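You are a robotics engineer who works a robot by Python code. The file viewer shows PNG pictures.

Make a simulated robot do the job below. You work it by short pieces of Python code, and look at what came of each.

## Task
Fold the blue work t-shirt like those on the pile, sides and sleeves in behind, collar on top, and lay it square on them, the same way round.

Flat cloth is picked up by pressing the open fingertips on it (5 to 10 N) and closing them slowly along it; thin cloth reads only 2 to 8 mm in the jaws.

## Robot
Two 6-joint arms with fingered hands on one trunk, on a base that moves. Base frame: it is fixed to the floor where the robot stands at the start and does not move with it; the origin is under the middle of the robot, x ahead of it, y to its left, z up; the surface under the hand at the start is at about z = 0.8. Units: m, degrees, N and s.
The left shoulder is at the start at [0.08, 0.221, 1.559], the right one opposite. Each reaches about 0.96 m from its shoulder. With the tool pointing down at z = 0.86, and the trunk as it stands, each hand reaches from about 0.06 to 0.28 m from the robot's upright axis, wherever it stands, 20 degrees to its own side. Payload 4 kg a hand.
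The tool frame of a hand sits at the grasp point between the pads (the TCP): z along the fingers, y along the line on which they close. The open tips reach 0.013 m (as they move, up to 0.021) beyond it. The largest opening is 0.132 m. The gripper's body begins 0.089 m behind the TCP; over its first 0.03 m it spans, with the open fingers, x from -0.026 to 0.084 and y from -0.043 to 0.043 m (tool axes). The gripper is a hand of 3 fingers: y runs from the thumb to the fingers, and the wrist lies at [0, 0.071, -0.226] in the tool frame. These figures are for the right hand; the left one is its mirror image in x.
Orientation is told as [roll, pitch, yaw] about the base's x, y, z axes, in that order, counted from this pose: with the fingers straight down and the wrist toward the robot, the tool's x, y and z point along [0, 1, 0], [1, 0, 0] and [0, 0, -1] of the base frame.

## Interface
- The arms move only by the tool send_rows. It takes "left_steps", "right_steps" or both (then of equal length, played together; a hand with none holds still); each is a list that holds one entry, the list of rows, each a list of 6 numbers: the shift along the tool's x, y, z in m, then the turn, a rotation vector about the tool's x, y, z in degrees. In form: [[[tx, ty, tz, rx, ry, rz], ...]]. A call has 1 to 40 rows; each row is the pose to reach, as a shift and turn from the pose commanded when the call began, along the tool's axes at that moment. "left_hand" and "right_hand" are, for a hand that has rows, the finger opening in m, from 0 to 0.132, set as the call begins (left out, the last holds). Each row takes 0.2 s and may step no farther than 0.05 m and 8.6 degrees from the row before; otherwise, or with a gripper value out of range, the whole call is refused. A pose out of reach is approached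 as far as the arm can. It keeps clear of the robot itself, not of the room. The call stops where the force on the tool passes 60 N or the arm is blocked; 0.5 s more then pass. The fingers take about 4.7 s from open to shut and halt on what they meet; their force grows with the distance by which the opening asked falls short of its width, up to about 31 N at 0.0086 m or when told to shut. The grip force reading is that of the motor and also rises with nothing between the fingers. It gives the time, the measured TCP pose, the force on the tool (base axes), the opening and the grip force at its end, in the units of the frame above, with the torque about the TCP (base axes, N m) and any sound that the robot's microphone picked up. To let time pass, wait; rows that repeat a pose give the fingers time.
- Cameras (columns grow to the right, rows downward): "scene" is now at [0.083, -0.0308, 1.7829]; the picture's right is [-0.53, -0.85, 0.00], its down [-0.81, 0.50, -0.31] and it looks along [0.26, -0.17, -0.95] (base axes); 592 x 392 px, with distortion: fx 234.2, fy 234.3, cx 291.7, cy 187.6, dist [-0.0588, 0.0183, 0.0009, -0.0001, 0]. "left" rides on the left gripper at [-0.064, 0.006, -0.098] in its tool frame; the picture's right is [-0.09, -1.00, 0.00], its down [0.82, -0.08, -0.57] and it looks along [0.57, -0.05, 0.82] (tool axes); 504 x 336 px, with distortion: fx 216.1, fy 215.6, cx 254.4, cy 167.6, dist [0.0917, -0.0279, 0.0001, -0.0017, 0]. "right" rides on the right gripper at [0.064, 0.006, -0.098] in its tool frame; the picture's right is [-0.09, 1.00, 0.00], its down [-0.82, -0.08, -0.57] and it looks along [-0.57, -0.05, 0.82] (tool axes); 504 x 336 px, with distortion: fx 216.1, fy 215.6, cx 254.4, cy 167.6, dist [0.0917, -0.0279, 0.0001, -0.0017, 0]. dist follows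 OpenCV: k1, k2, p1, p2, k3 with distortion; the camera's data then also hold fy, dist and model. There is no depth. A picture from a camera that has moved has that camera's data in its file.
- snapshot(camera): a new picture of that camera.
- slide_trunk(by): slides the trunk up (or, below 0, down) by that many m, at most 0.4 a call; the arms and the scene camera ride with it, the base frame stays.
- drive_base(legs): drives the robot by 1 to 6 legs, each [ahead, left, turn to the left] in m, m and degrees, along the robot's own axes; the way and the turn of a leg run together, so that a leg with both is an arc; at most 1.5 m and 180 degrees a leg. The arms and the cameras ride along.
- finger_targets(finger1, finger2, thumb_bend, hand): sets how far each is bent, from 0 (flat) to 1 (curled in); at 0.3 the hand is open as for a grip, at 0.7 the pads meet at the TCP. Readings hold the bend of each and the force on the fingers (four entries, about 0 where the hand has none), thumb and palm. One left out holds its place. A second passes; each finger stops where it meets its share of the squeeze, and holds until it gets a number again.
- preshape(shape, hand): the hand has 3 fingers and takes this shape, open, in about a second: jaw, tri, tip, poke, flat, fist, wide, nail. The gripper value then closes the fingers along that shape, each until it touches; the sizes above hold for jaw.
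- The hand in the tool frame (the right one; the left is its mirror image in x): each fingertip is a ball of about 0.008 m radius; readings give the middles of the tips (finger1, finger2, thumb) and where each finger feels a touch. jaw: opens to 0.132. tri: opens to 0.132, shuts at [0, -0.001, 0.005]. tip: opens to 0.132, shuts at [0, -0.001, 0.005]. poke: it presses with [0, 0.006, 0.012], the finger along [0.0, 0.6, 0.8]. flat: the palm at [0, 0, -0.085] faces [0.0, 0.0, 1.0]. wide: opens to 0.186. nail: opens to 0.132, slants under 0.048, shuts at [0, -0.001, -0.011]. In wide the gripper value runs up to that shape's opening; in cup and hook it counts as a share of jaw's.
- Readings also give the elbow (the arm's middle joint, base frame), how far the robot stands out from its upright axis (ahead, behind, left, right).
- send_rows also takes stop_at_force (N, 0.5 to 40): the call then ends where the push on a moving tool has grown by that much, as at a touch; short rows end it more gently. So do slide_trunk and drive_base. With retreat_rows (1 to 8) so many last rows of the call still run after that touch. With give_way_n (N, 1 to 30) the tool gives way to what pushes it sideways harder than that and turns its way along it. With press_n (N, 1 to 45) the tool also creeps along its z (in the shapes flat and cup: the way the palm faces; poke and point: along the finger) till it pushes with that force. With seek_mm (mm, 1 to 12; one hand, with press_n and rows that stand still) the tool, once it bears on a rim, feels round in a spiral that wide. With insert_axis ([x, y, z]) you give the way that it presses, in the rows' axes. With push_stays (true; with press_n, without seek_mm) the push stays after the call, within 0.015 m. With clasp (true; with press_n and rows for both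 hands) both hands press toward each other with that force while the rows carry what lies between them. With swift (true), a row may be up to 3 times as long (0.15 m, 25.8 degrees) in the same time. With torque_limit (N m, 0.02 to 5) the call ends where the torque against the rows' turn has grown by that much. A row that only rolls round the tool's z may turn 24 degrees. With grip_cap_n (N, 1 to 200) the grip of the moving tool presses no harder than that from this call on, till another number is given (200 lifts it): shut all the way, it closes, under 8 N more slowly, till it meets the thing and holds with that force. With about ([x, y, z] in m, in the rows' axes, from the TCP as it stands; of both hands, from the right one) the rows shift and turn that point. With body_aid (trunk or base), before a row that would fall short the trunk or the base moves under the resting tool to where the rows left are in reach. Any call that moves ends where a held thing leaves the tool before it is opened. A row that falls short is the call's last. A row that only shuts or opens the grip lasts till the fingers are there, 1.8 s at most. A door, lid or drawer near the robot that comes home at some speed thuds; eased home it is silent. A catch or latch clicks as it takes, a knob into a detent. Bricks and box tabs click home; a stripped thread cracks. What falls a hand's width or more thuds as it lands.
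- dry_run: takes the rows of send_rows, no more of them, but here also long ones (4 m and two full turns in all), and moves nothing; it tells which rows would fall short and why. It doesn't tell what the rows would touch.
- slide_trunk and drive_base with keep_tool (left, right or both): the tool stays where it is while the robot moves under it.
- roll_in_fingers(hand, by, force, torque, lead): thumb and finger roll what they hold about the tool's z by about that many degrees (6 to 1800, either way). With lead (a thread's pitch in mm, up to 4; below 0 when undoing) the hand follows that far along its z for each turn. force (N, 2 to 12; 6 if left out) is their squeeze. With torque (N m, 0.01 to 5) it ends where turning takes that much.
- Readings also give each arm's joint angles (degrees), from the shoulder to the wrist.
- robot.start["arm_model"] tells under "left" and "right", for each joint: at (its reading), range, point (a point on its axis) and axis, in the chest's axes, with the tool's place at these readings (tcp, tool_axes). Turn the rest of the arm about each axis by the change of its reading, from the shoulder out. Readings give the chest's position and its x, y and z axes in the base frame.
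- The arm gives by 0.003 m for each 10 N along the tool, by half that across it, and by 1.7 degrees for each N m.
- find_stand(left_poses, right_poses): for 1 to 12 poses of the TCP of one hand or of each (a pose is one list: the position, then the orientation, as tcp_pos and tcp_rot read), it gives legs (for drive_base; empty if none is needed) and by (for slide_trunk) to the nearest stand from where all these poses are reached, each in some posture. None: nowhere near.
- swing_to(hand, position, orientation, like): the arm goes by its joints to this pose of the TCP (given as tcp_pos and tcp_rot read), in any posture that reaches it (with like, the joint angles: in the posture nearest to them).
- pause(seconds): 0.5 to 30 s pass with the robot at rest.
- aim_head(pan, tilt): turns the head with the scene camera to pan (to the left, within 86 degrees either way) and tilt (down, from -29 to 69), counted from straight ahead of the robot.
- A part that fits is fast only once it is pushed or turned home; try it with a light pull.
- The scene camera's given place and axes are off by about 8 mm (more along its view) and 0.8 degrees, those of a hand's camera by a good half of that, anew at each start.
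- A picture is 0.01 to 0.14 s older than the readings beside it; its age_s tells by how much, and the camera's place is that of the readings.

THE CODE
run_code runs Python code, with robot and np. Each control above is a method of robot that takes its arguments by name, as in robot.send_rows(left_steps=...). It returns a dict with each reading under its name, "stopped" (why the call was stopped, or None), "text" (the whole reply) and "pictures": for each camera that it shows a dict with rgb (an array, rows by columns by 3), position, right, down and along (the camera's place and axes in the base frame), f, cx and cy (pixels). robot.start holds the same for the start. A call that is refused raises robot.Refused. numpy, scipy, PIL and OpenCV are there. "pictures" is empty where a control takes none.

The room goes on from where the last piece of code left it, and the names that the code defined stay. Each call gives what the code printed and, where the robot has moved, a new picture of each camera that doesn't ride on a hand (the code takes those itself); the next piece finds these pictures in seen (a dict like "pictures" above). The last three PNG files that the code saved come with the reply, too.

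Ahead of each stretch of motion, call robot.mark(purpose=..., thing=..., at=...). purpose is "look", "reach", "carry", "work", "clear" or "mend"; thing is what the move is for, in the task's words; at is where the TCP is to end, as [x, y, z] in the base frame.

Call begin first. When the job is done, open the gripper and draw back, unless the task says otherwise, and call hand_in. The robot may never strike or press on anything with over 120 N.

Request:
begin()

```text
The code runs in /workdir/runs/start0.
time: 0.0
left_tcp_pos: [0.5625, -0.0748, 0.9983]
left_tcp_rot: [0.1, 0.1, 0.0]
left_ft_force: [0.0, 0.0, 0.0]
left_ft_torque: [0.0, 0.0, 0.0]
left_gripper_width: 0.1319
left_gripper_force: 0.2
left_shape: jaw
left_bend: [0.3, 0.3, 0.3]
left_finger forces: [0.0, 0.1, 0.0, 0.0, 0.0, 0.0]
left_fingertips: [[-0.013, 0.0744, 0.0051], [0.0116, 0.0739, 0.0054], [0.0001, -0.075, 0.0044]]
left_joint angles: [-28.2, 45.2, 0.0, 35.1, 19.6, -115.3, 31.0]
left_elbow: [0.338, 0.0821, 1.321]
right_tcp_pos: [0.6001, -0.2216, 0.9425]
right_tcp_rot: [0.0, 0.1, 0.0]
right_ft_force: [0.0, 0.0, 0.0]
right_ft_torque: [0.0, 0.0, 0.0]
right_gripper_width: 0.1319
right_gripper_force: 0.1
right_shape: jaw
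right_bend: [0.3, 0.3, 0.3]
right_finger forces: [0.0, 0.1, 0.0, 0.1, 0.1, 0.0]
right_fingertips: [[0.0122, 0.0741, 0.0052], [-0.0114, 0.0737, 0.0057], [-0.0004, -0.0749, 0.0046]]
right_joint angles: [0.0, 38.7, 0.0, 37.3, 0.0, -115.9, 0.0]
right_elbow: [0.344, -0.221, 1.29]
trunk travel left (down, up): [-0.811, 0.029]
robot x, y, heading: [0.0017, 0.0017, 0.1]
stands out: [0.73, 0.29, 0.32, 0.29]
chest position: [0.0055, -0.0013, 1.5586]
chest axes: [[1.0, 0.0, -0.0035], [0.0, 1.0, 0.0009], [0.0035, -0.0009, 1.0]]
head pan, tilt: [-32.0, 71.7]
at 0 s; pictures: scene
```

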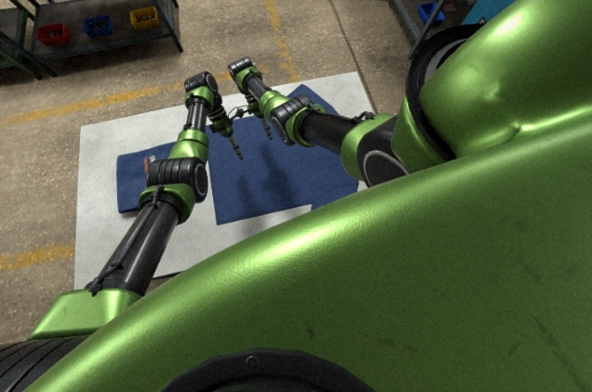

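```python
import numpy as np, cv2, json
from PIL import Image
print(robot.start.keys())
print(robot.start['text'])
print(robot.start['arm_model'])
for c in ['scene','left','right']:
    r=robot.snapshot(camera=c)
    p=r['pictures'][c]
    print({k:v for k,v in p.items() if k!='rgb'})
    Image.fromarray(p['rgb']).resize((p['rgb'].shape[1]*2,p['rgb'].shape[0]*2),Image.LANCZOS).save(f'{c}.png')
```

```text
dict_keys(['stopped', 'text', 'time', 'left_tcp_pos', 'left_tcp_rot', 'left_ft_force', 'left_ft_torque', 'left_gripper_width', 'left_gripper_force', 'left_shape', 'left_bend', 'left_finger forces', 'left_fingertips', 'left_joint angles', 'left_elbow', 'right_tcp_pos', 'right_tcp_rot', 'right_ft_force', 'right_ft_torque', 'right_gripper_width', 'right_gripper_force', 'right_shape', 'right_bend', 'right_finger forces', 'right_fingertips', 'right_joint angles', 'right_elbow', 'trunk travel left (down, up)', 'robot x, y, heading', 'stands out', 'chest position', 'chest axes', 'head pan, tilt', 'pictures', 'arm_model'])
time: 0.0
left_tcp_pos: [0.5625, -0.0748, 0.9983]
left_tcp_rot: [0.1, 0.1, 0.0]
left_ft_force: [0.0, 0.0, 0.0]
left_ft_torque: [0.0, 0.0, 0.0]
left_gripper_width: 0.1319
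left_gripper_force: 0.2
left_shape: jaw
left_bend: [0.3, 0.3, 0.3]
left_finger forces: [0.0, 0.1, 0.0, 0.0, 0.0, 0.0]
left_fingertips: [[-0.013, 0.0744, 0.0051], [0.0116, 0.0739, 0.0054], [0.0001, -0.075, 0.0044]]
left_joint angles: [-28.2, 45.2, 0.0, 35.1, 19.6, -115.3, 31.0]
left_elbow: [0.338, 0.0821, 1.321]
right_tcp_pos: [0.6001, -0.2216, 0.9425]
right_tcp_rot: [0.0, 0.1, 0.0]
right_ft_force: [0.0, 0.0, 0.0]
right_ft_torque: [0.0, 0.0, 0.0]
right_gripper_width: 0.1319
right_gripper_force: 0.1
right_shape: jaw
right_bend: [0.3, 0.3, 0.3]
right_finger forces: [0.0, 0.1, 0.0, 0.1, 0.1, 0.0]
right_fingertips: [[0.0122, 0.0741, 0.0052], [-0.0114, 0.0737, 0.0057], [-0.0004, -0.0749, 0.0046]]
right_joint angles: [0.0, 38.7, 0.0, 37.3, 0.0, -115.9, 0.0]
right_elbow: [0.344, -0.221, 1.29]
trunk travel left (down, up): [-0.811, 0.029]
robot x, y, heading: [0.0017, 0.0017, 0.1]
stands out: [0.73, 0.29, 0.32, 0.29]
chest position: [0.0055, -0.0013, 1.5586]
chest axes: [[1.0, 0.0, -0.0035], [0.0, 1.0, 0.0009], [0.0035, -0.0009, 1.0]]
head pan, tilt: [-32.0, 71.7]
{'left': {'at': [-28.22, 45.16, 0.0, 35.13, 19.6, -115.34, 31.02], 'range': [[-107.0, 107.0], [-66.0, 124.0], [0.0, 0.0], [2.0, 147.0], [-164.0, 164.0], [-115.0, 115.0], [-172.0, 172.0]], 'point': [[0.0742, 0.2222, 0.1038], [0.0745, 0.2222, 0.0002], [0.1451, 0.1844, -0.0788], [0.3333, 0.0836, -0.2362], [0.4229, 0.0355, -0.2917], [0.625, -0.0729, -0.3302], [0.5803, -0.0729, -0.384]], 'axis': [[-0.0035, 0.0009, 1.0], [-0.4728, -0.8811, -0.0009], [0.0, 0.0, 0.0], [-0.4728, -0.8811, -0.0009], [-0.8691, 0.4662, 0.1651], [-0.3968, -0.8566, 0.3299], [0.6388, 0.0004, 0.7693]], 'slides': [False, False, False, False, False, False, False], 'tcp': [0.5555, -0.073, -0.5561], 'tool_axes': [[0.0004, 1.0, -0.0008], [1.0, -0.0004, 0.0051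], [0.0051, -0.0008, -1.0]]}, 'right': {'at': [-0.01, 38.74, 0.0, 37.31, 0.0, -115.92, -0.01], 'range': [[-107.0, 107.0], [-66.0, 124.0], [0.0, 0.0], [2.0, 147.0], [-164.0, 164.0], [-115.0, 115.0], [-172.0, 172.0]], 'point': [[0.0742, -0.2194, 0.1042], [0.0745, -0.2195, 0.0006], [0.1452, -0.2196, -0.0869], [0.3397, -0.2197, -0.2672], [0.437, -0.2197, -0.3301], [0.6629, -0.2197, -0.3854], [0.6182, -0.2198, -0.4393]], 'axis': [[0.0035, -0.0009, -1.0], [0.0002, -1.0, 0.0009], [0.0, 0.0, 0.0], [0.0002, -1.0, 0.0009], [0.9713, -0.0001, -0.2377], [0.0002, -1.0, 0.0009], [-0.6384, -0.0008, -0.7697]], 'slides': [False, False, False, False, False, False, False], 'tcp': [0.5935, -0.2199, -0.6114], 'tool_axes': [[-0.0002, 1.0, -0.0008], [1.0, 0.0002, 0.0057], [0.0057, -0.0008, -1.0]]}}
{'position': array([ 0.083 , -0.0308,  1.7829]), 'right': array([-0.5304, -0.8478,  0.0011]), 'down': array([-0.8062,  0.5039, -0.31  ]), 'along': array([ 0.2622, -0.1653, -0.9507]), 'f': 234.2, 'cx': 291.7, 'cy': 187.6, 'fy': 234.3, 'dist': array([-0.0588,  0.0183,  0.0009, -0.0001,  0.    ]), 'model': 'radial', 'age_s': 0.05}
{'position': array([ 0.5683, -0.1389,  1.0958]), 'right': array([-9.957e-01, -9.280e-02,  8.000e-04]), 'down': array([-0.0755,  0.8145,  0.5753]), 'along': array([-0.054 ,  0.5728, -0.818 ]), 'f': 216.1, 'cx': 254.4, 'cy': 167.6, 'fy': 215.6, 'dist': array([ 0.0917, -0.0279,  0.0001, -0.0017,  0.    ]), 'model': 'radial', 'age_s': 0.047}
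{'position': array([ 0.6058, -0.1575,  1.0392]), 'right': array([ 9.958e-01, -9.190e-02, -4.000e-04]), 'down': array([-0.0749, -0.8146,  0.5752]), 'along': array([-0.0532, -0.5727, -0.818 ]), 'f': 216.1, 'cx': 254.4, 'cy': 167.6, 'fy': 215.6, 'dist': array([ 0.0917, -0.0279,  0.0001, -0.0017,  0.    ]), 'model': 'radial', 'age_s': 0.025}
at 0 s; pictures: scene.png, left.png, right.png
```

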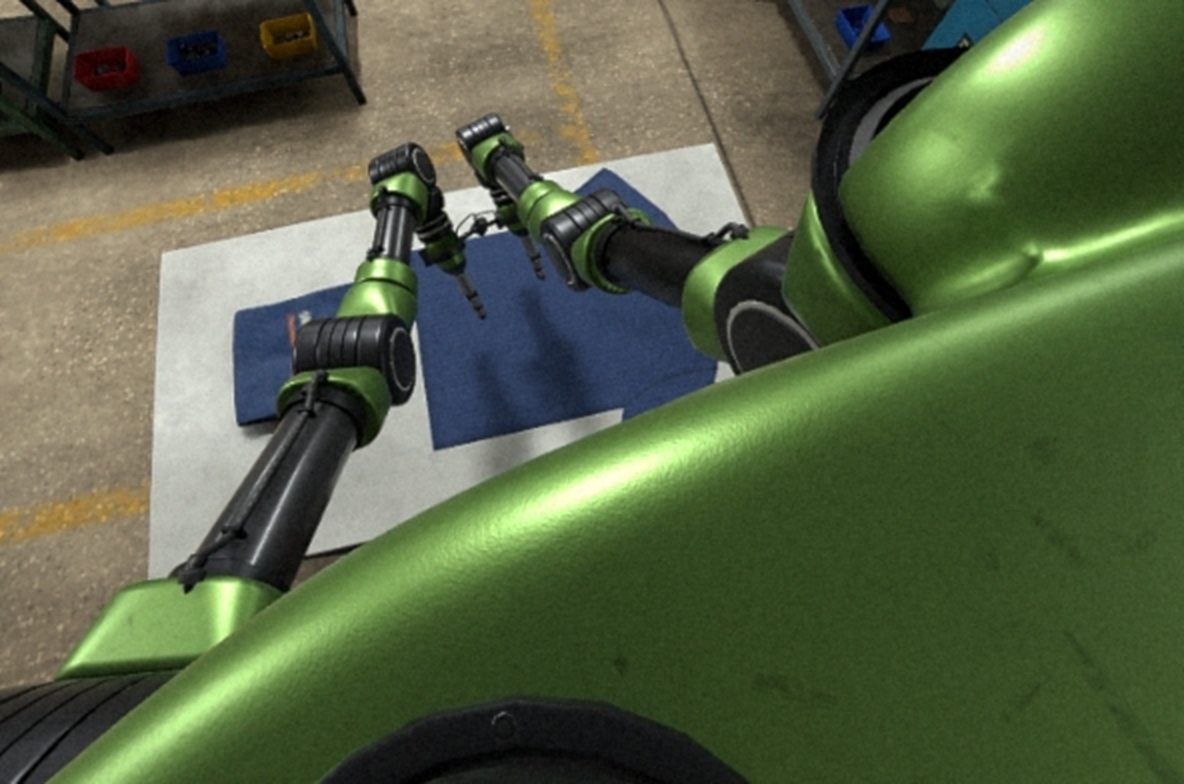

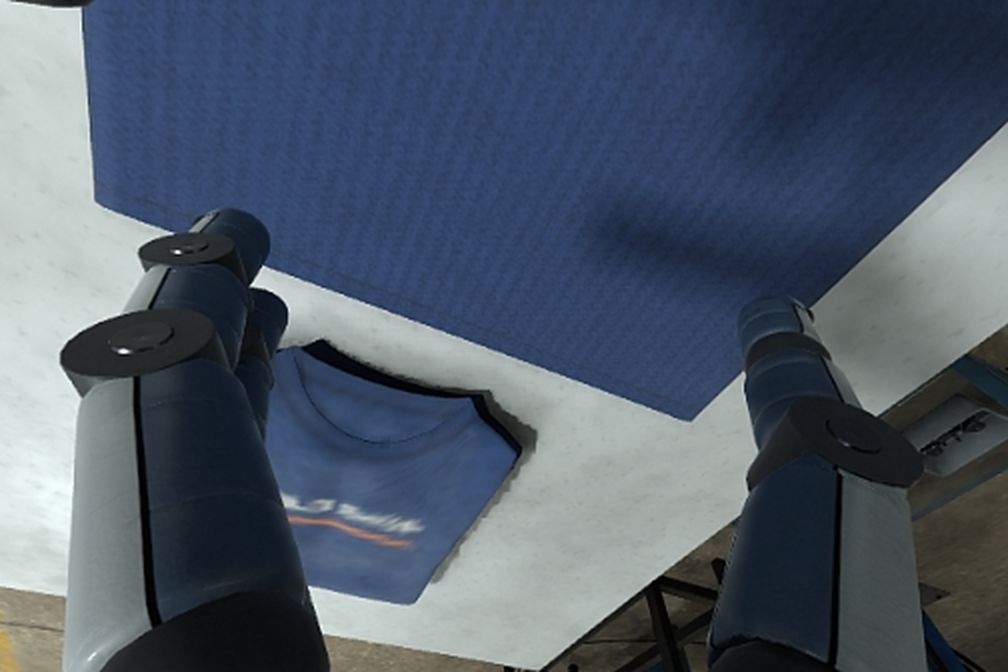

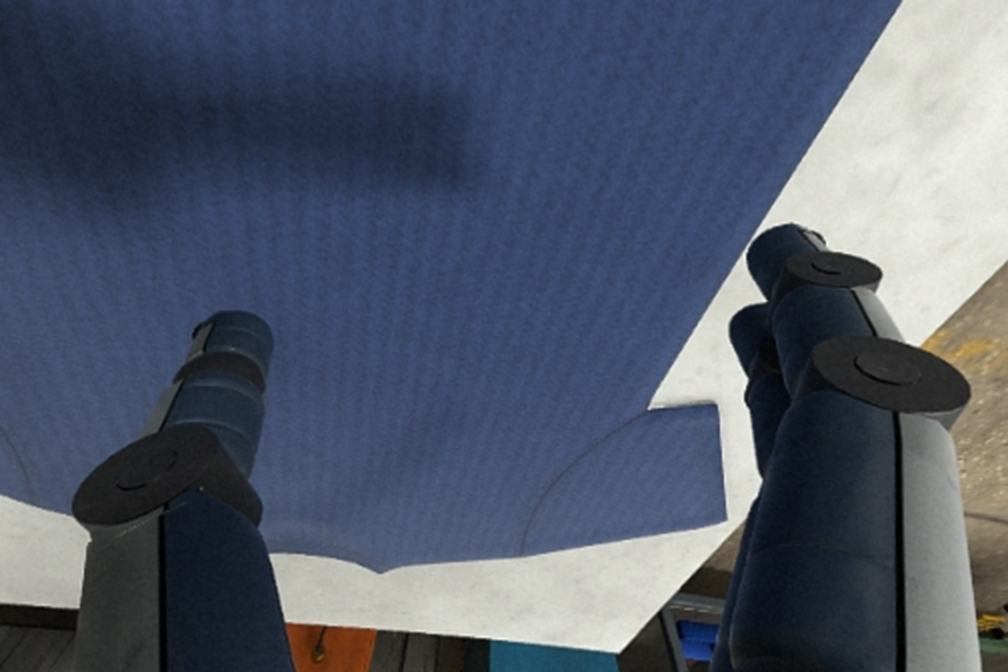

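```python
def proj(p,P):
    P=np.asarray(P,float); sh=P.shape[:-1]; d=P.reshape(-1,3)-p['position']
    x=d@p['right']; y=d@p['down']; z=d@p['along']
    z=np.where(z<1e-3,np.nan,z)
    x=x/z;y=y/z;k1,k2,p1,p2,k3=p['dist'];r2=x*x+y*y
    r2=np.where(r2>3.2,np.nan,r2)
    f=1+k1*r2+k2*r2**2+k3*r2**3
    xd=x*f+2*p1*x*y+p2*(r2+2*x*x); yd=y*f+p1*(r2+2*y*y)+2*p2*x*y
    return np.stack([xd*p['f']+p['cx'],yd*p['fy']+p['cy']],-1).reshape(*sh,2)
def ray(p,u,v):
    K=np.array([[p['f'],0,p['cx']],[0,p['fy'],p['cy']],[0,0,1]])
    q=cv2.undistortPointsIter(np.array([[[u,v]]],float),K,np.array(p['dist'],float),None,None,(3,100,1e-9))[0,0]
    d=q[0]*p['right']+q[1]*p['down']+p['along']; return d/np.linalg.norm(d)
def bp(p,u,v,z=0.8):
    d=ray(p,u,v); t=(z-p['position'][2])/d[2]; return p['position']+t*d
def ortho(p,z=0.8,xr=(0.0,1.2),yr=(-0.9,0.8),s=700,grid=True):
    xs=np.arange(xr[1],xr[0],-1/s); ys=np.arange(yr[1],yr[0],-1/s)
    Y,X=np.meshgrid(ys,xs); uv=proj(p,np.stack([X,Y,np.full_like(X,z)],-1))
    uv=np.nan_to_num(uv,nan=-100).astype(np.float32)
    im=cv2.remap(p['rgb'],uv[...,0],uv[...,1],cv2.INTER_CUBIC)
    if grid:
        ov=im.copy()
        for x in np.arange(np.ceil(xr[0]*10)/10,xr[1],0.1):
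            r=int(round((xr[1]-x)*s)); cv2.line(ov,(0,r),(im.shape[1],r),(255,255,0),1); cv2.putText(im,f'{x:.1f}',(2,r-2),0,0.45,(255,60,60),1);cv2.putText(ov,f'{x:.1f}',(2,r-2),0,0.45,(255,60,60),1)
        for y in np.arange(np.ceil(yr[0]*10)/10,yr[1],0.1):
            c=int(round((yr[1]-y)*s)); cv2.line(ov,(c,0),(c,im.shape[0]),(255,255,0),1); cv2.putText(im,f'{y:.1f}',(c+2,12),0,0.45,(255,60,60),1);cv2.putText(ov,f'{y:.1f}',(c+2,12),0,0.45,(255,60,60),1)
        im=cv2.addWeighted(im,0.7,ov,0.3,0)
    return im
def save(im,n,k=1):
    I=Image.fromarray(im)
    if k!=1: I=I.resize((int(I.width*k),int(I.height*k)),Image.LANCZOS)
    I.save(n)
def snap(c): return robot.snapshot(camera=c)['pictures'][c]
P0={c:snap(c) for c in ['scene','left','right']}
for c in P0: save(ortho(P0[c]),f'o_{c}.png')
```

```text
at 0 s; pictures: o_scene.png, o_left.png, o_right.png
```

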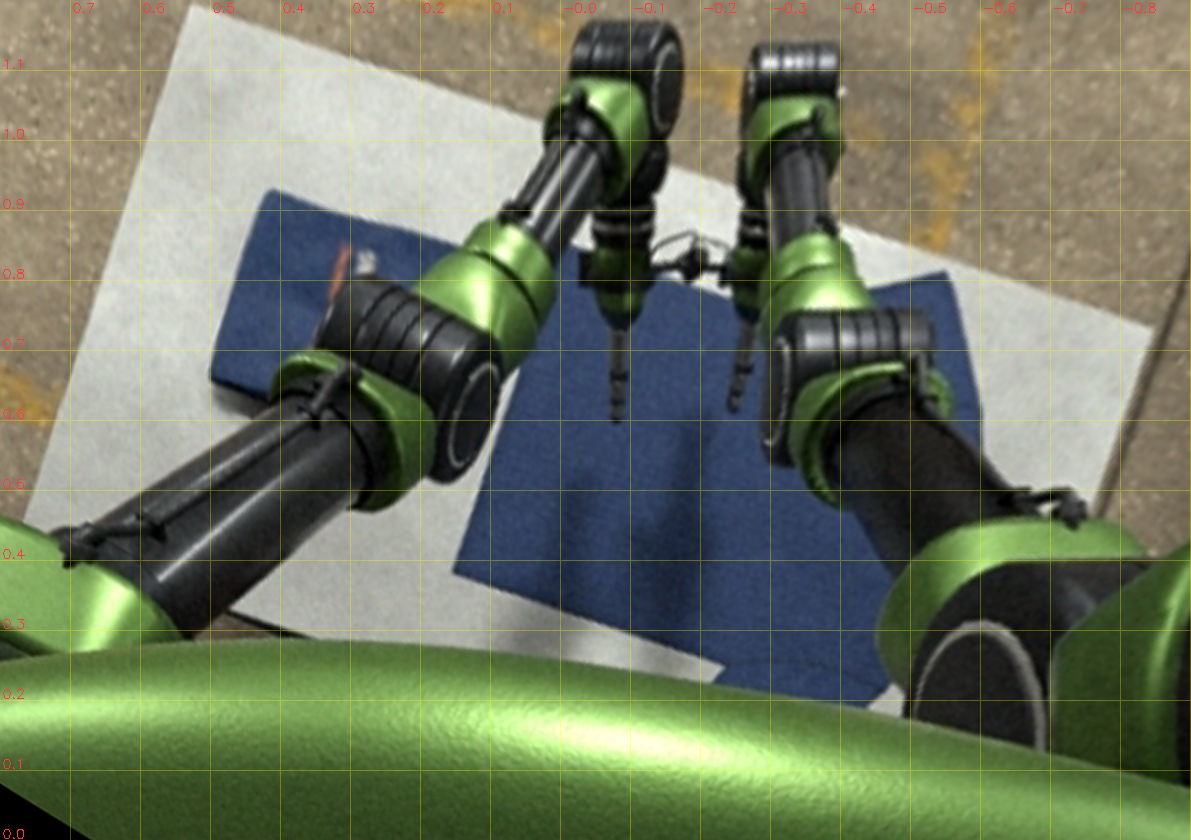

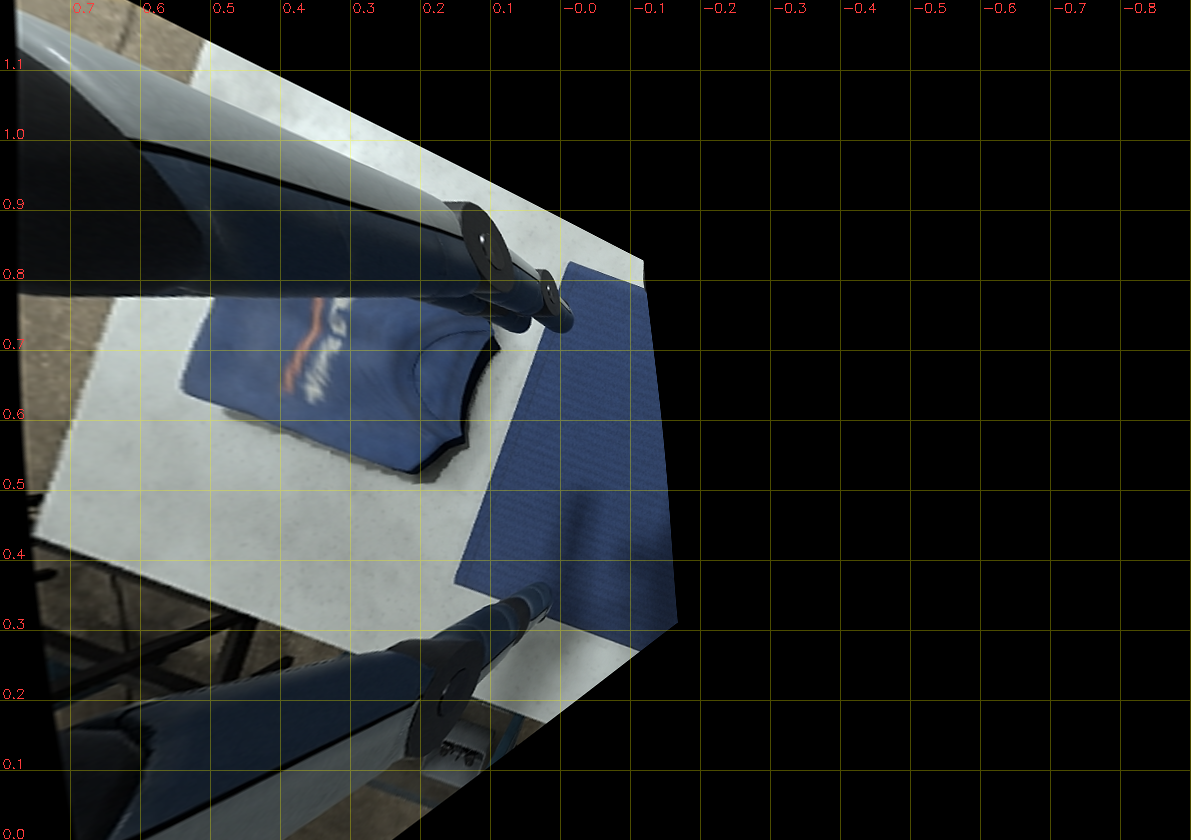

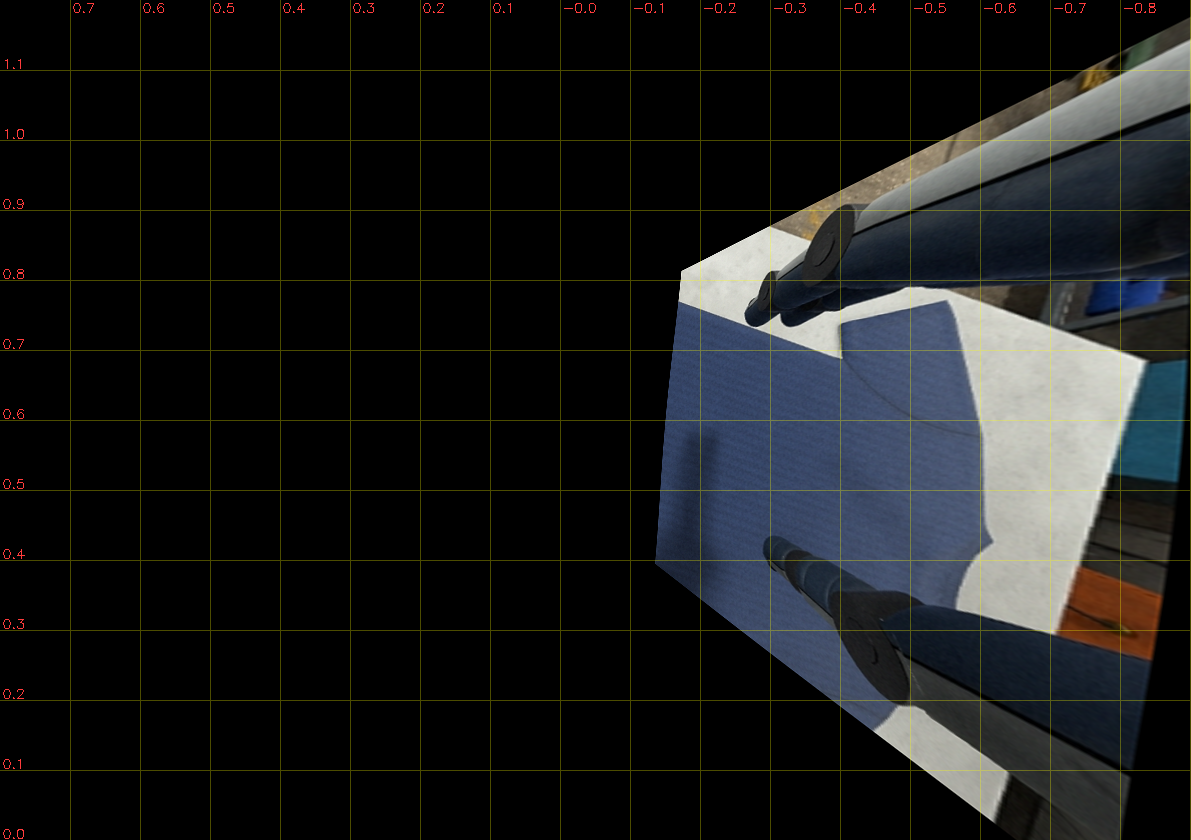

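```python
from scipy.spatial.transform import Rotation as Rot
from scipy.optimize import least_squares
AM=robot.start['arm_model']
R0=np.array([[0,1,0],[1,0,0],[0,0,-1]],float).T
def rpy2R(r): return Rot.from_euler('xyz',r,degrees=True).as_matrix()@R0
def R2rpy(R): return Rot.from_matrix(R@R0.T).as_euler('xyz',degrees=True)
JI=[0,1,3,4,5,6]
def rod(a,t):
    K=np.array([[0,-a[2],a[1]],[a[2],0,-a[0]],[-a[1],a[0],0]]); return np.eye(3)+np.sin(t)*K+(1-np.cos(t))*K@K
MM={}
for h in AM:
    m=AM[h]; ax=np.array(m['axis'])[JI]; ax/=np.linalg.norm(ax,axis=1)[:,None]
    U,_,Vt=np.linalg.svd(np.array(m['tool_axes']).T)
    MM[h]=dict(ax=ax,pt=np.array(m['point'])[JI],at=np.array(m['at'])[JI],rg=np.array(m['range'])[JI],tcp=np.array(m['tcp']),R=U@Vt)
def fk(h,q,full=False):
    m=MM[h]; R=np.eye(3); t=np.zeros(3); pts=[];axs=[]
    for i in range(6):
        pts.append(R@m['pt'][i]+t); axs.append(R@m['ax'][i])
        Ri=rod(m['ax'][i],np.radians(q[i]-m['at'][i])); ti=m['pt'][i]-Ri@m['pt'][i]
        t=R@ti+t; R=R@Ri
    if full: return R@m['tcp']+t,R@m['R'],np.array(pts),np.array(axs)
    return R@m['tcp']+t,R@m['R']
def ik(h,p,R,q0,it=60):
    m=MM[h]; q=np.array(q0,float)
    for k in range(it):
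        pp,RR,pts,axs=fk(h,q,True)
        e=np.r_[p-pp,0.25*Rot.from_matrix(R@RR.T).as_rotvec()]
        if np.linalg.norm(e)<2e-4: break
        J=np.vstack([np.cross(axs,pp-pts).T,0.25*axs.T])
        dq=np.degrees(J.T@np.linalg.solve(J@J.T+1e-4*np.eye(6),e))
        dq*=min(1,20/np.abs(dq).max())
        q=np.clip(q+dq,m['rg'][:,0],m['rg'][:,1])
    return q,np.linalg.norm(e)
for h in MM:
    print(h); p,R,pts,axs=fk(h,[0,0,2,0,0,0],True); print(np.round(pts,3),np.round(axs,3),p,np.round(R,3))
print(robot.dry_run(right_steps=[[[0,0,0.08,0,0,0],[0,0,0.13,0,0,0]]])['text'])
print(robot.find_stand(left_poses=[[0.8,0.0,0.81,0,0,-20]],right_poses=[[0.72,-0.5,0.81,0,0,-20]])['text'])
save(P0['left']['rgb'][200:,250:],'a.png',4)
save(P0['scene']['rgb'][100:320,40:260],'b.png',4)
```

```text
left
[[ 0.074  0.222  0.104]
 [ 0.074  0.222  0.   ]
 [ 0.114  0.222 -0.375]
 [ 0.08   0.222 -0.486]
 [ 0.089  0.222 -0.718]
 [ 0.092  0.221 -0.788]] [[-0.003  0.001  1.   ]
 [ 0.    -1.     0.001]
 [ 0.    -1.     0.001]
 [-0.038  0.001  0.999]
 [-0.    -1.     0.001]
 [-0.038  0.001  0.999]] [ 0.18814703  0.22139258 -0.93241919] [[ 0.     0.741  0.672]
 [ 1.     0.    -0.001]
 [-0.001  0.672 -0.741]]
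right
[[ 0.074 -0.219  0.104]
 [ 0.074 -0.219  0.001]
 [ 0.114 -0.22  -0.374]
 [ 0.08  -0.22  -0.485]
 [ 0.089 -0.22  -0.717]
 [ 0.092 -0.22  -0.787]] [[ 0.003 -0.001 -1.   ]
 [ 0.    -1.     0.001]
 [ 0.    -1.     0.001]
 [ 0.038 -0.001 -0.999]
 [ 0.    -1.     0.001]
 [ 0.038 -0.001 -0.999]] [ 0.18809645 -0.22030481 -0.93209341] [[ 0.     0.741  0.672]
 [ 1.     0.    -0.001]
 [-0.001  0.672 -0.741]]
right hand would fall short: row 1, 2 (row 1: the arm is stretched; short by 0.052 m and 0.0 degrees; no clear posture reaches the last pose from here; it does with the base 0.2 m ahead and 0.0 to the left; with body_aid the robot looks for a place from which the rows are in reach)
right fingertips at the last pose, as now bent (base frame): [[0.672, -0.209, 0.809], [0.672, -0.233, 0.809], [0.523, -0.221, 0.81]]
legs: None
by: None
at 0 s; pictures: scene, a.png, b.png
```

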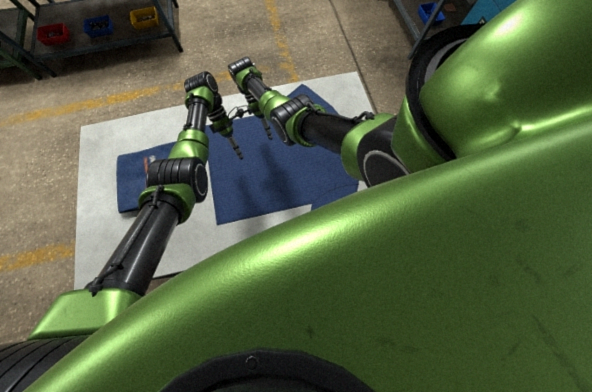

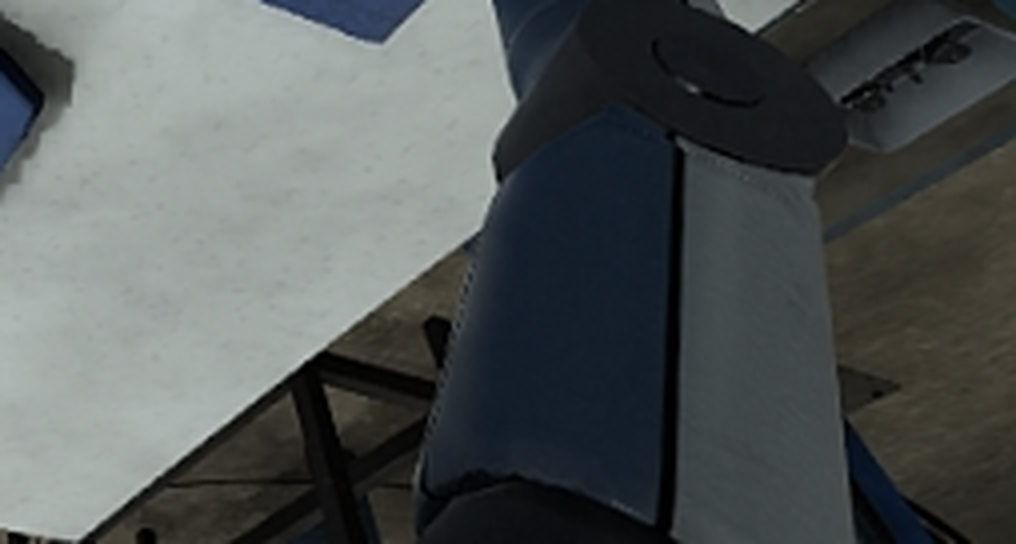

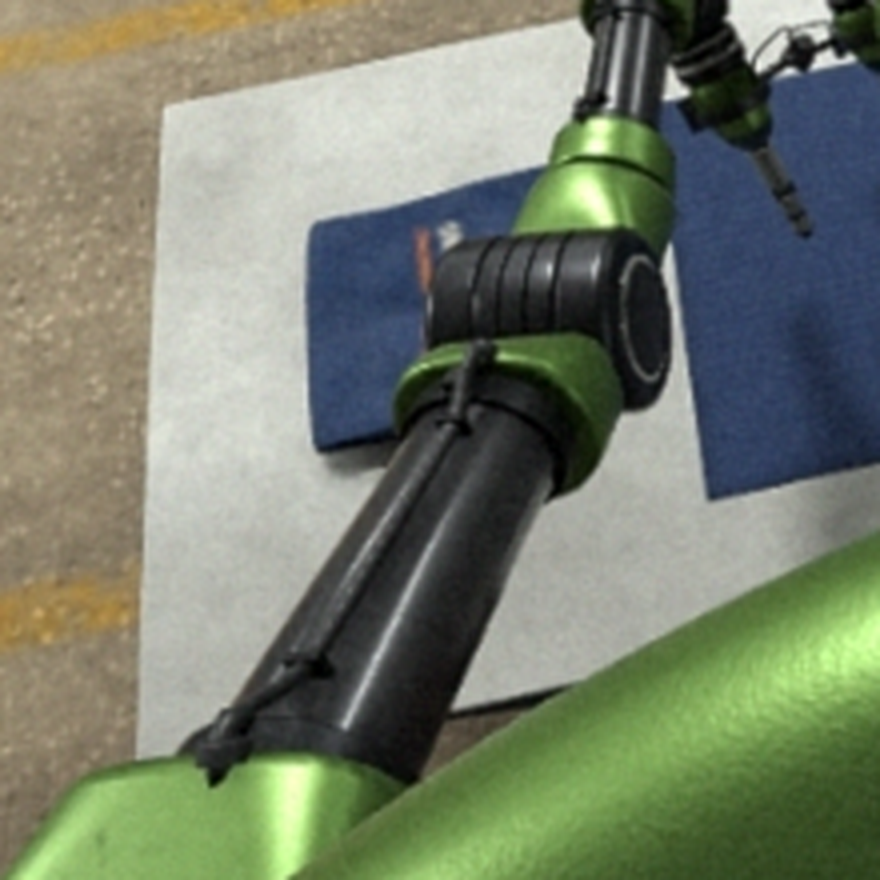

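```python
L,Rr,S=P0['left'],P0['right'],P0['scene']
def tri(obs):
    A=np.zeros((3,3));b=np.zeros(3)
    for p,u,v in obs:
        d=ray(p,u,v);M=np.eye(3)-np.outer(d,d);A+=M;b+=M@p['position']
    X=np.linalg.solve(A,b); return X,[np.round(proj(p,X)-[u,v],1) for p,u,v in obs]
def h2(u,v): return ((u+0.5)/2-0.5,(v+0.5)/2-0.5)
print('hem near',tri([(L,*h2(692,421)),(S,*h2(434,450))]))
print('sleeve tip',tri([(Rr,*h2(727,521)),(S,*h2(604,168))]))
print('table corner far right',tri([(Rr,*h2(620,653)),(S,*h2(713,143))]))
print('pile near-left',tri([(L,*h2(413,604)),(S,*h2(237,424))]))
hn=bp(L,*h2(692,421)); hf=bp(L,*h2(95,201)); ap=bp(Rr,*h2(648,409))
print(hn,hf,ap,np.degrees(np.arctan2(*(hf-hn)[[1,0]])),np.degrees(np.arctan2(*(hf-ap)[[1,0]]))-90)
TH=-19.6
RT=Rot.from_euler('z',TH,degrees=True).as_matrix()
def toT(p): return np.asarray(p,float)@RT
def fromT(p): return np.asarray(p,float)@RT.T
for n,(p,u,v) in dict(hn=(L,692,421),hf=(L,95,201),ap=(Rr,648,409),sb=(Rr,718,403),st=(Rr,727,521),sh=(Rr,523,556),nk=(Rr,382,573),nc=(Rr,280,553),tfr=(Rr,620,653),tnl=(L,540,671),s_hn=(S,434,450),s_apn=(S,622,408),s_st=(S,604,168),s_tfr=(S,713,143),s_tfl=(S,162,253),s_edge=(S,310,555)).items():
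    print(n,np.round(toT(bp(p,*h2(u,v))),3))
def chest(base,zs):
    Rb=Rot.from_euler('z',base[2],degrees=True).as_matrix(); return Rb,np.array([base[0],base[1],zs])+Rb@np.array([0.004,-0.002,0])
def ikT(h,pT,rpyT,base,zs,q0=None):
    # base = (X,Y,heading) in the table frame
    Rb,c=chest(base,zs); p=Rb.T@(np.array(pT)-c); R=Rb.T@(rpy2R(rpyT) if np.ndim(rpyT)==1 else rpyT)
    seeds=[q0] if q0 is not None else [[0,40,40,0,-70,0],[0,40,40,30,-60,150],[0,40,40,-30,-60,-150],[0,40,40,50,-80,80],[0,40,40,-50,-80,-80]]
    return min((ik(h,p,R,s) for s in seeds),key=lambda t:round(t[1],3))
for zs in [1.4,1.3,1.25,1.2,1.15]:
    for h,p,y in [('right',[0.87,-0.245,0.81],-160),('left',[0.755,0.225,0.81],160)]:
        q,e=ikT(h,p,[0,0,y],(0,0,19.6),zs); print(zs,h,np.round(q),round(e,4))
```

```text
hem near (array([0.37499929, 0.14759471, 0.8101633 ]), [array([-2.3,  2.2]), array([1.4, 0.2])])
sleeve tip (array([ 0.77553709, -0.53254115,  0.82202097]), [array([9.8, 5.1]), array([1.1, 3. ])])
table corner far right (array([ 0.69803722, -0.82221588,  0.81647926]), [array([6.3, 5.4]), array([0.7, 3.3])])
pile near-left (array([0.6392417 , 0.48377841, 0.82857302]), [array([-2.3,  1.7]), array([1.2, 1.1])])
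[0.36585282 0.15140708 0.8       ] [ 0.8272552  -0.01406583  0.8       ] [ 0.68893532 -0.40253583  0.8       ] -19.72937563946786 -19.598944846196844
hn [0.294 0.265 0.8  ]
hf [0.784 0.264 0.8  ]
ap [ 0.784 -0.148  0.8  ]
sb [ 0.831 -0.129  0.8  ]
st [ 0.913 -0.262  0.8  ]
sh [ 0.747 -0.372  0.8  ]
nk [ 0.611 -0.437  0.8  ]
nc [ 0.511 -0.419  0.8  ]
tfr [ 0.928 -0.558  0.8  ]
tnl [0.154 0.855 0.8  ]
s_hn [0.308 0.273 0.8  ]
s_apn [ 0.312 -0.136  0.8  ]
s_st [ 0.948 -0.246  0.8  ]
s_tfr [ 0.971 -0.553  0.8  ]
s_tfl [0.948 0.897 0.8  ]
s_edge [0.151 0.546 0.8  ]
1.4 right [ 27.  59.   4.  30. -29. 132.] 0.04
1.4 left [-18.  51.  22.  16. -36. 151.] 0.0632
1.3 right [ 27.  54.  30.  23. -50. 143.] 0.0001
1.3 left [-18.  58.  22.  18. -44. 150.] 0.0194
1.25 right [ 27.  51.  43.  20. -59. 148.] 0.0
1.25 left [-18.  67.  12.  20. -43. 148.] 0.0003
1.2 right [ 27.  52.  50.  19. -67. 151.] 0.0
1.2 left [-18.  60.  34.  16. -57. 155.] 0.0
1.15 right [ 27.  54.  55.  18. -73. 153.] 0.0
1.15 left [-18.  61.  41.  15. -65. 157.] 0.0
at 0 s; pictures: none, as the robot has not moved
```

```python
import time
from scipy.spatial.transform import Slerp
ST=dict(robot.start)
def upd(r):
    for k,v in r.items():
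        if k not in('pictures',): ST[k]=v
    return r
def poseT(h):
    return toT(ST[h+'_tcp_pos']), RT.T@rpy2R(ST[h+'_tcp_rot'])
def RTy(yaw,tilt=0,tdir=0):
    # tool at this yaw (table frame), fingers leaning by tilt toward azimuth tdir
    ax=np.array([np.sin(np.radians(tdir)),-np.cos(np.radians(tdir)),0])
    return rod(ax,np.radians(tilt))@rpy2R([0,0,yaw])
def rows_from(h,poses,start=None):
    p0,R0_=start if start is not None else poseT(h)
    return [[float(x) for x in np.r_[R0_.T@(p-p0),Rot.from_matrix(R0_.T@R).as_rotvec(degrees=True)]] for p,R in poses]
def baseT():
    x,y,hd=ST['robot x, y, heading']; p=toT([x,y,0]); return (p[0],p[1],hd-TH)
def qnow(h): return np.array(ST[h+'_joint angles'])[JI]
def check(h,poses,base=None,zs=None,q0=None,verbose=True):
    base=base or baseT(); zs=zs or ST['chest position'][2]; q=qnow(h) if q0 is None else q0; out=[];es=[]
    for p,R in poses:
        q,e=ikT(h,p,R,base,zs,q); out.append(q); es.append(e)
    out=np.array(out)
    if verbose: print(h,'maxerr %.4f'%max(es),'min',np.round(out.min(0)),'max',np.round(out.max(0)),'end',np.round(out[-1]),'maxstep',np.round(np.abs(np.diff(out,axis=0)).max(),1) if len(out)>1 else 0)
    return out,np.array(es)
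def ease(n):
    t=np.arange(1,n+1)/n; return 0.5*t+0.5*(3*t**2-2*t**3)
def line(a,b,n,e=True):
    # a,b = (pos,yaw,tilt,tdir)
    out=[]
    for s in (ease(n) if e else np.arange(1,n+1)/n):
        v=[np.array(x,float)*(1-s)+np.array(y,float)*s for x,y in zip(a,b)]
        out.append((v[0],RTy(*v[1:])))
    return out
def show(r=None):
    if r is not None: upd(r); print('stopped:',r.get('stopped'),'t',r.get('time'))
    for h in['left','right']:
        p,R=poseT(h); print(h,np.round(p,4),np.round(R2rpy(R),1),'F',np.round(toT(ST[h+'_ft_force']),1),'w',ST[h+'_gripper_width'],'gf',ST[h+'_gripper_force'],'ff',ST[h+'_finger forces'],'q',np.round(qnow(h)))
show()
for tl in [0,-20,-35]:
    pl=line((poseT('left')[0],19.6,0,0),([0.52,0.22,1.05],95,tl,0),14)
    pr=line((poseT('right')[0],19.6,0,0),([0.62,-0.22,1.02],-85,tl,0),18)
    check('left',pl);check('right',pr)
# probe own body
for z in [1.3,1.15,1.0,0.9]:
    for x in [0.25,0.18,0.12]:
        rw=rows_from('right',[(toT([x,-0.02,z]),RTy(19.6+90,40,19.6+90))])
        print(z,x,robot.dry_run(right_steps=[rw])['text'].split('\n')[0][:220])
```

```text
left [0.555  0.1182 0.9983] [ 0.1  0.1 19.6] F [0. 0. 0.] w 0.1319 gf 0.2 ff [0.0, 0.1, 0.0, 0.0, 0.0, 0.0] q [ -28.   45.   35.   20. -115.   31.]
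right [ 0.6397 -0.0075  0.9425] [-0.   0.1 19.6] F [0. 0. 0.] w 0.1319 gf 0.1 ff [0.0, 0.1, 0.0, 0.1, 0.1, 0.0] q [   0.   39.   37.    0. -116.    0.]
left maxerr 0.0061 min [ -28.   22.   35.   21. -115.   34.] max [ -14.   45.   83.   41. -102.   99.] end [ -14.   22.   83.   41. -102.   99.] maxstep 6.2
right maxerr 0.0491 min [   1.   17.   37.    2. -115.    2.] max [  33.   39.   85.   41. -111.   84.] end [  33.   17.   85.   41. -111.   84.] maxstep 6.2
left maxerr 0.0029 min [ -28.   35.   32.   21. -115.   33.] max [ -14.   47.   59.   41. -109.  106.] end [ -14.   35.   59.   41. -109.  106.] maxstep 7.0
right maxerr 0.0579 min [   1.   30.   35.    2. -115.    2.] max [  31.   40.   62.   40. -115.   92.] end [  31.   30.   62.   40. -115.   92.] maxstep 6.9
left maxerr 0.0007 min [ -28.   48.   11.   21. -113.   33.] max [ -15.   58.   29.   39. -101.  100.] end [ -15.   58.   11.   38. -101.  100.] maxstep 6.7
right maxerr 0.0364 min [   1.   40.   26.    2. -115.    2.] max [  30.   45.   34.   37. -115.   92.] end [  30.   45.   31.   37. -115.   92.] maxstep 6.8
1.3 0.25 right hand would fall short: row 1 (row 1: joint 5 at its end (1 is at the shoulder); short by 0.539 m and 97.0 degrees; no clear posture reaches the last pose from here; with body_aid the robot looks for a place from wh
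1.3 0.18 right hand would fall short: row 1 (row 1: joint 5 at its end (1 is at the shoulder); short by 0.587 m and 97.0 degrees; no clear posture reaches the last pose from here; with body_aid the robot looks for a place from wh
1.3 0.12 right hand would fall short: row 1 (row 1: joint 5 at its end (1 is at the shoulder); short by 0.632 m and 96.0 degrees; no clear posture reaches the last pose from here; with body_aid the robot looks for a place from wh
1.15 0.25 right hand would fall short: row 1 (row 1: joint 5 at its end (1 is at the shoulder); short by 0.454 m and 97.0 degrees; no clear posture reaches the last pose from here; it does with the base 0.0 m ahead and -0.45 to th
1.15 0.18 right hand would fall short: row 1 (row 1: joint 5 at its end (1 is at the shoulder); short by 0.51 m and 97.0 degrees; no clear posture reaches the last pose from here; it does with the base 0.0 m ahead and -0.45 to the
1.15 0.12 right hand would fall short: row 1 (row 1: joint 5 at its end (1 is at the shoulder); short by 0.56 m and 97.0 degrees; no clear posture reaches the last pose from here; it does with the base 0.0 m ahead and -0.45 to the
1.0 0.25 right hand would fall short: row 1 (row 1: joint 5 at its end (1 is at the shoulder); short by 0.407 m and 97.0 degrees; another posture of the arm reaches the last pose; with body_aid the robot looks for a place from wh
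1.0 0.18 right hand would fall short: row 1 (row 1: joint 5 at its end (1 is at the shoulder); short by 0.469 m and 97.0 degrees; another posture of the arm reaches the last pose; with body_aid the robot looks for a place from wh
1.0 0.12 right hand would fall short: row 1 (row 1: joint 5 at its end (1 is at the shoulder); short by 0.523 m and 97.0 degrees; another posture of the arm reaches the last pose; with body_aid the robot looks for a place from wh
0.9 0.25 right hand would fall short: row 1 (row 1: joint 5 at its end (1 is at the shoulder); short by 0.405 m and 97.0 degrees; another posture of the arm reaches the last pose; with body_aid the robot looks for a place from wh
0.9 0.18 right hand would fall short: row 1 (row 1: joint 5 at its end (1 is at the shoulder); short by 0.467 m and 97.0 degrees; another posture of the arm reaches the last pose; with body_aid the robot looks for a place from wh
0.9 0.12 right hand would fall short: row 1 (row 1: joint 5 at its end (1 is at the shoulder); short by 0.522 m and 97.0 degrees; another posture of the arm reaches the last pose; with body_aid the robot looks for a place from wh
at 0 s; pictures: scene
```

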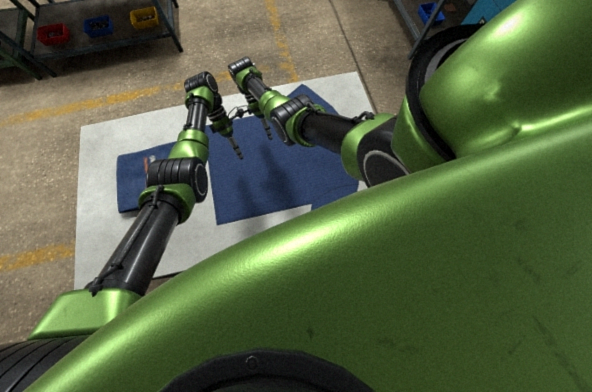

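```python
def fkT(h,q,base=None,zs=None):
    Rb,c=chest(base or baseT(),zs or ST['chest position'][2]); p,R=fk(h,q); return Rb@p+c,Rb@R
def jpath(h,p,R,n,q0=None):
    qa=qnow(h); qb,e=ikT(h,p,R,baseT(),ST['chest position'][2],q0); print(h,'goal q',np.round(qb),'err',round(e,4))
    p0,Rn=poseT(h); pf,Rf=fkT(h,qa); dp=p0-pf; dr=Rot.from_matrix(Rn@Rf.T).as_rotvec()
    out=[]
    for s in ease(n):
        pp,RR=fkT(h,qa*(1-s)+qb*s); out.append((pp+dp*(1-s),Rot.from_rotvec(dr*(1-s)).as_matrix()@RR))
    return out
def steps(h,poses):
    ps=[poseT(h)]+list(poses)
    return max(np.linalg.norm(a[0]-b[0]) for a,b in zip(ps,ps[1:])),max(np.degrees(Rot.from_matrix(a[1].T@b[1]).magnitude()) for a,b in zip(ps,ps[1:]))
def send(pl=None,pr=None,dry=False,start={},**kw):
    a={}
    if pl is not None: a['left_steps']=[rows_from('left',pl,start.get('left'))]
    if pr is not None: a['right_steps']=[rows_from('right',pr,start.get('right'))]
    if dry: print(robot.dry_run(**a)['text']); return
    r=robot.send_rows(**a,**kw); show(r); return r
pl=jpath('left',[0.54,0.22,1.03],RTy(95,-20,0),18)
pr=jpath('right',[0.63,-0.22,0.98],RTy(-95,0,0),18)
print(steps('left',pl),steps('right',pr)); print(np.round([p for p,R in pl][::3],3),np.round([p for p,R in pr][::3],3))
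send(pl,pr,dry=True)
```

```text
left goal q [ -15.   41.   46.   39. -103.  101.] err 0.0
right goal q [  33.   16.   79.   40. -100.   87.] err 0.0001
(np.float64(0.008418825351486966), np.float64(5.437077079744235)) (np.float64(0.017300298338993377), np.float64(8.159641921792023))
[[0.556 0.123 0.999]
 [0.56  0.143 1.001]
 [0.561 0.167 1.005]
 [0.556 0.19  1.011]
 [0.549 0.207 1.018]
 [0.543 0.217 1.026]] [[ 0.645 -0.015  0.942]
 [ 0.662 -0.049  0.939]
 [ 0.674 -0.097  0.941]
 [ 0.672 -0.148  0.948]
 [ 0.657 -0.188  0.96 ]
 [ 0.639 -0.212  0.973]]
every row is in reach
left fingertips at the last pose, as now bent (base frame): [[0.609, 0.097, 1.025], [0.587, 0.102, 1.033], [0.56, -0.044, 1.025]]
right fingertips at the last pose, as now bent (base frame): [[0.498, -0.49, 0.976], [0.476, -0.48, 0.976], [0.549, -0.35, 0.978]]
at 0 s; pictures: scene
```

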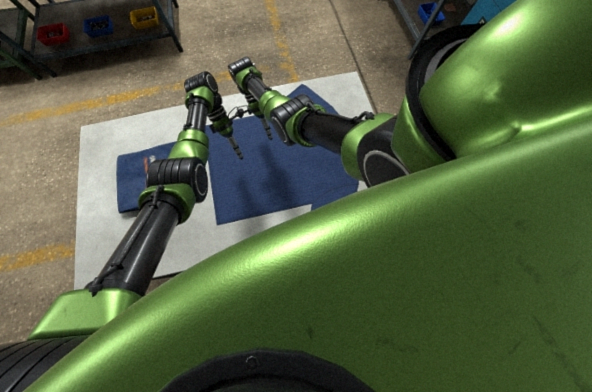

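```python
def mark(purpose,thing,pT): robot.mark(purpose=purpose,thing=thing,at=[float(x) for x in np.round(fromT(pT),3)])
mark('reach','far side and sleeve of the blue work t-shirt',[0.87,-0.245,0.81])
r=send(pl,pr)
def toTcam(p):
    q=dict(p)
    for k in['position','right','down','along']: q[k]=toT(p[k])
    return q
def snaps(): return {c:toTcam(snap(c)) for c in['scene','left','right']}
P1=snaps()
save(P1['left']['rgb'],'left.png',2);save(P1['right']['rgb'],'right.png',2)
save(ortho(P1['scene'],xr=(0.0,1.05),yr=(-0.7,1.0)),'o_scene.png')
```

```text
stopped: None t 5.0
left [0.5378 0.2206 1.0313] [19.8 -1.6 94.6] F [-0.2  0.9 -1.8] w 0.1319 gf 0.1 ff [0.0, 0.0, 0.0, 0.1, 0.1, 0.0] q [ -14.   39.   50.   40. -105.  102.]
right [ 0.6276 -0.22    0.9809] [  0.3   0.2 -95.1] F [0.1 0.7 0.1] w 0.1319 gf 0.1 ff [0.1, 0.0, 0.0, 0.0, 0.1, 0.1] q [  33.   15.   81.   40. -100.   88.]
at 5 s; pictures: scene, left.png, right.png, o_scene.png
```

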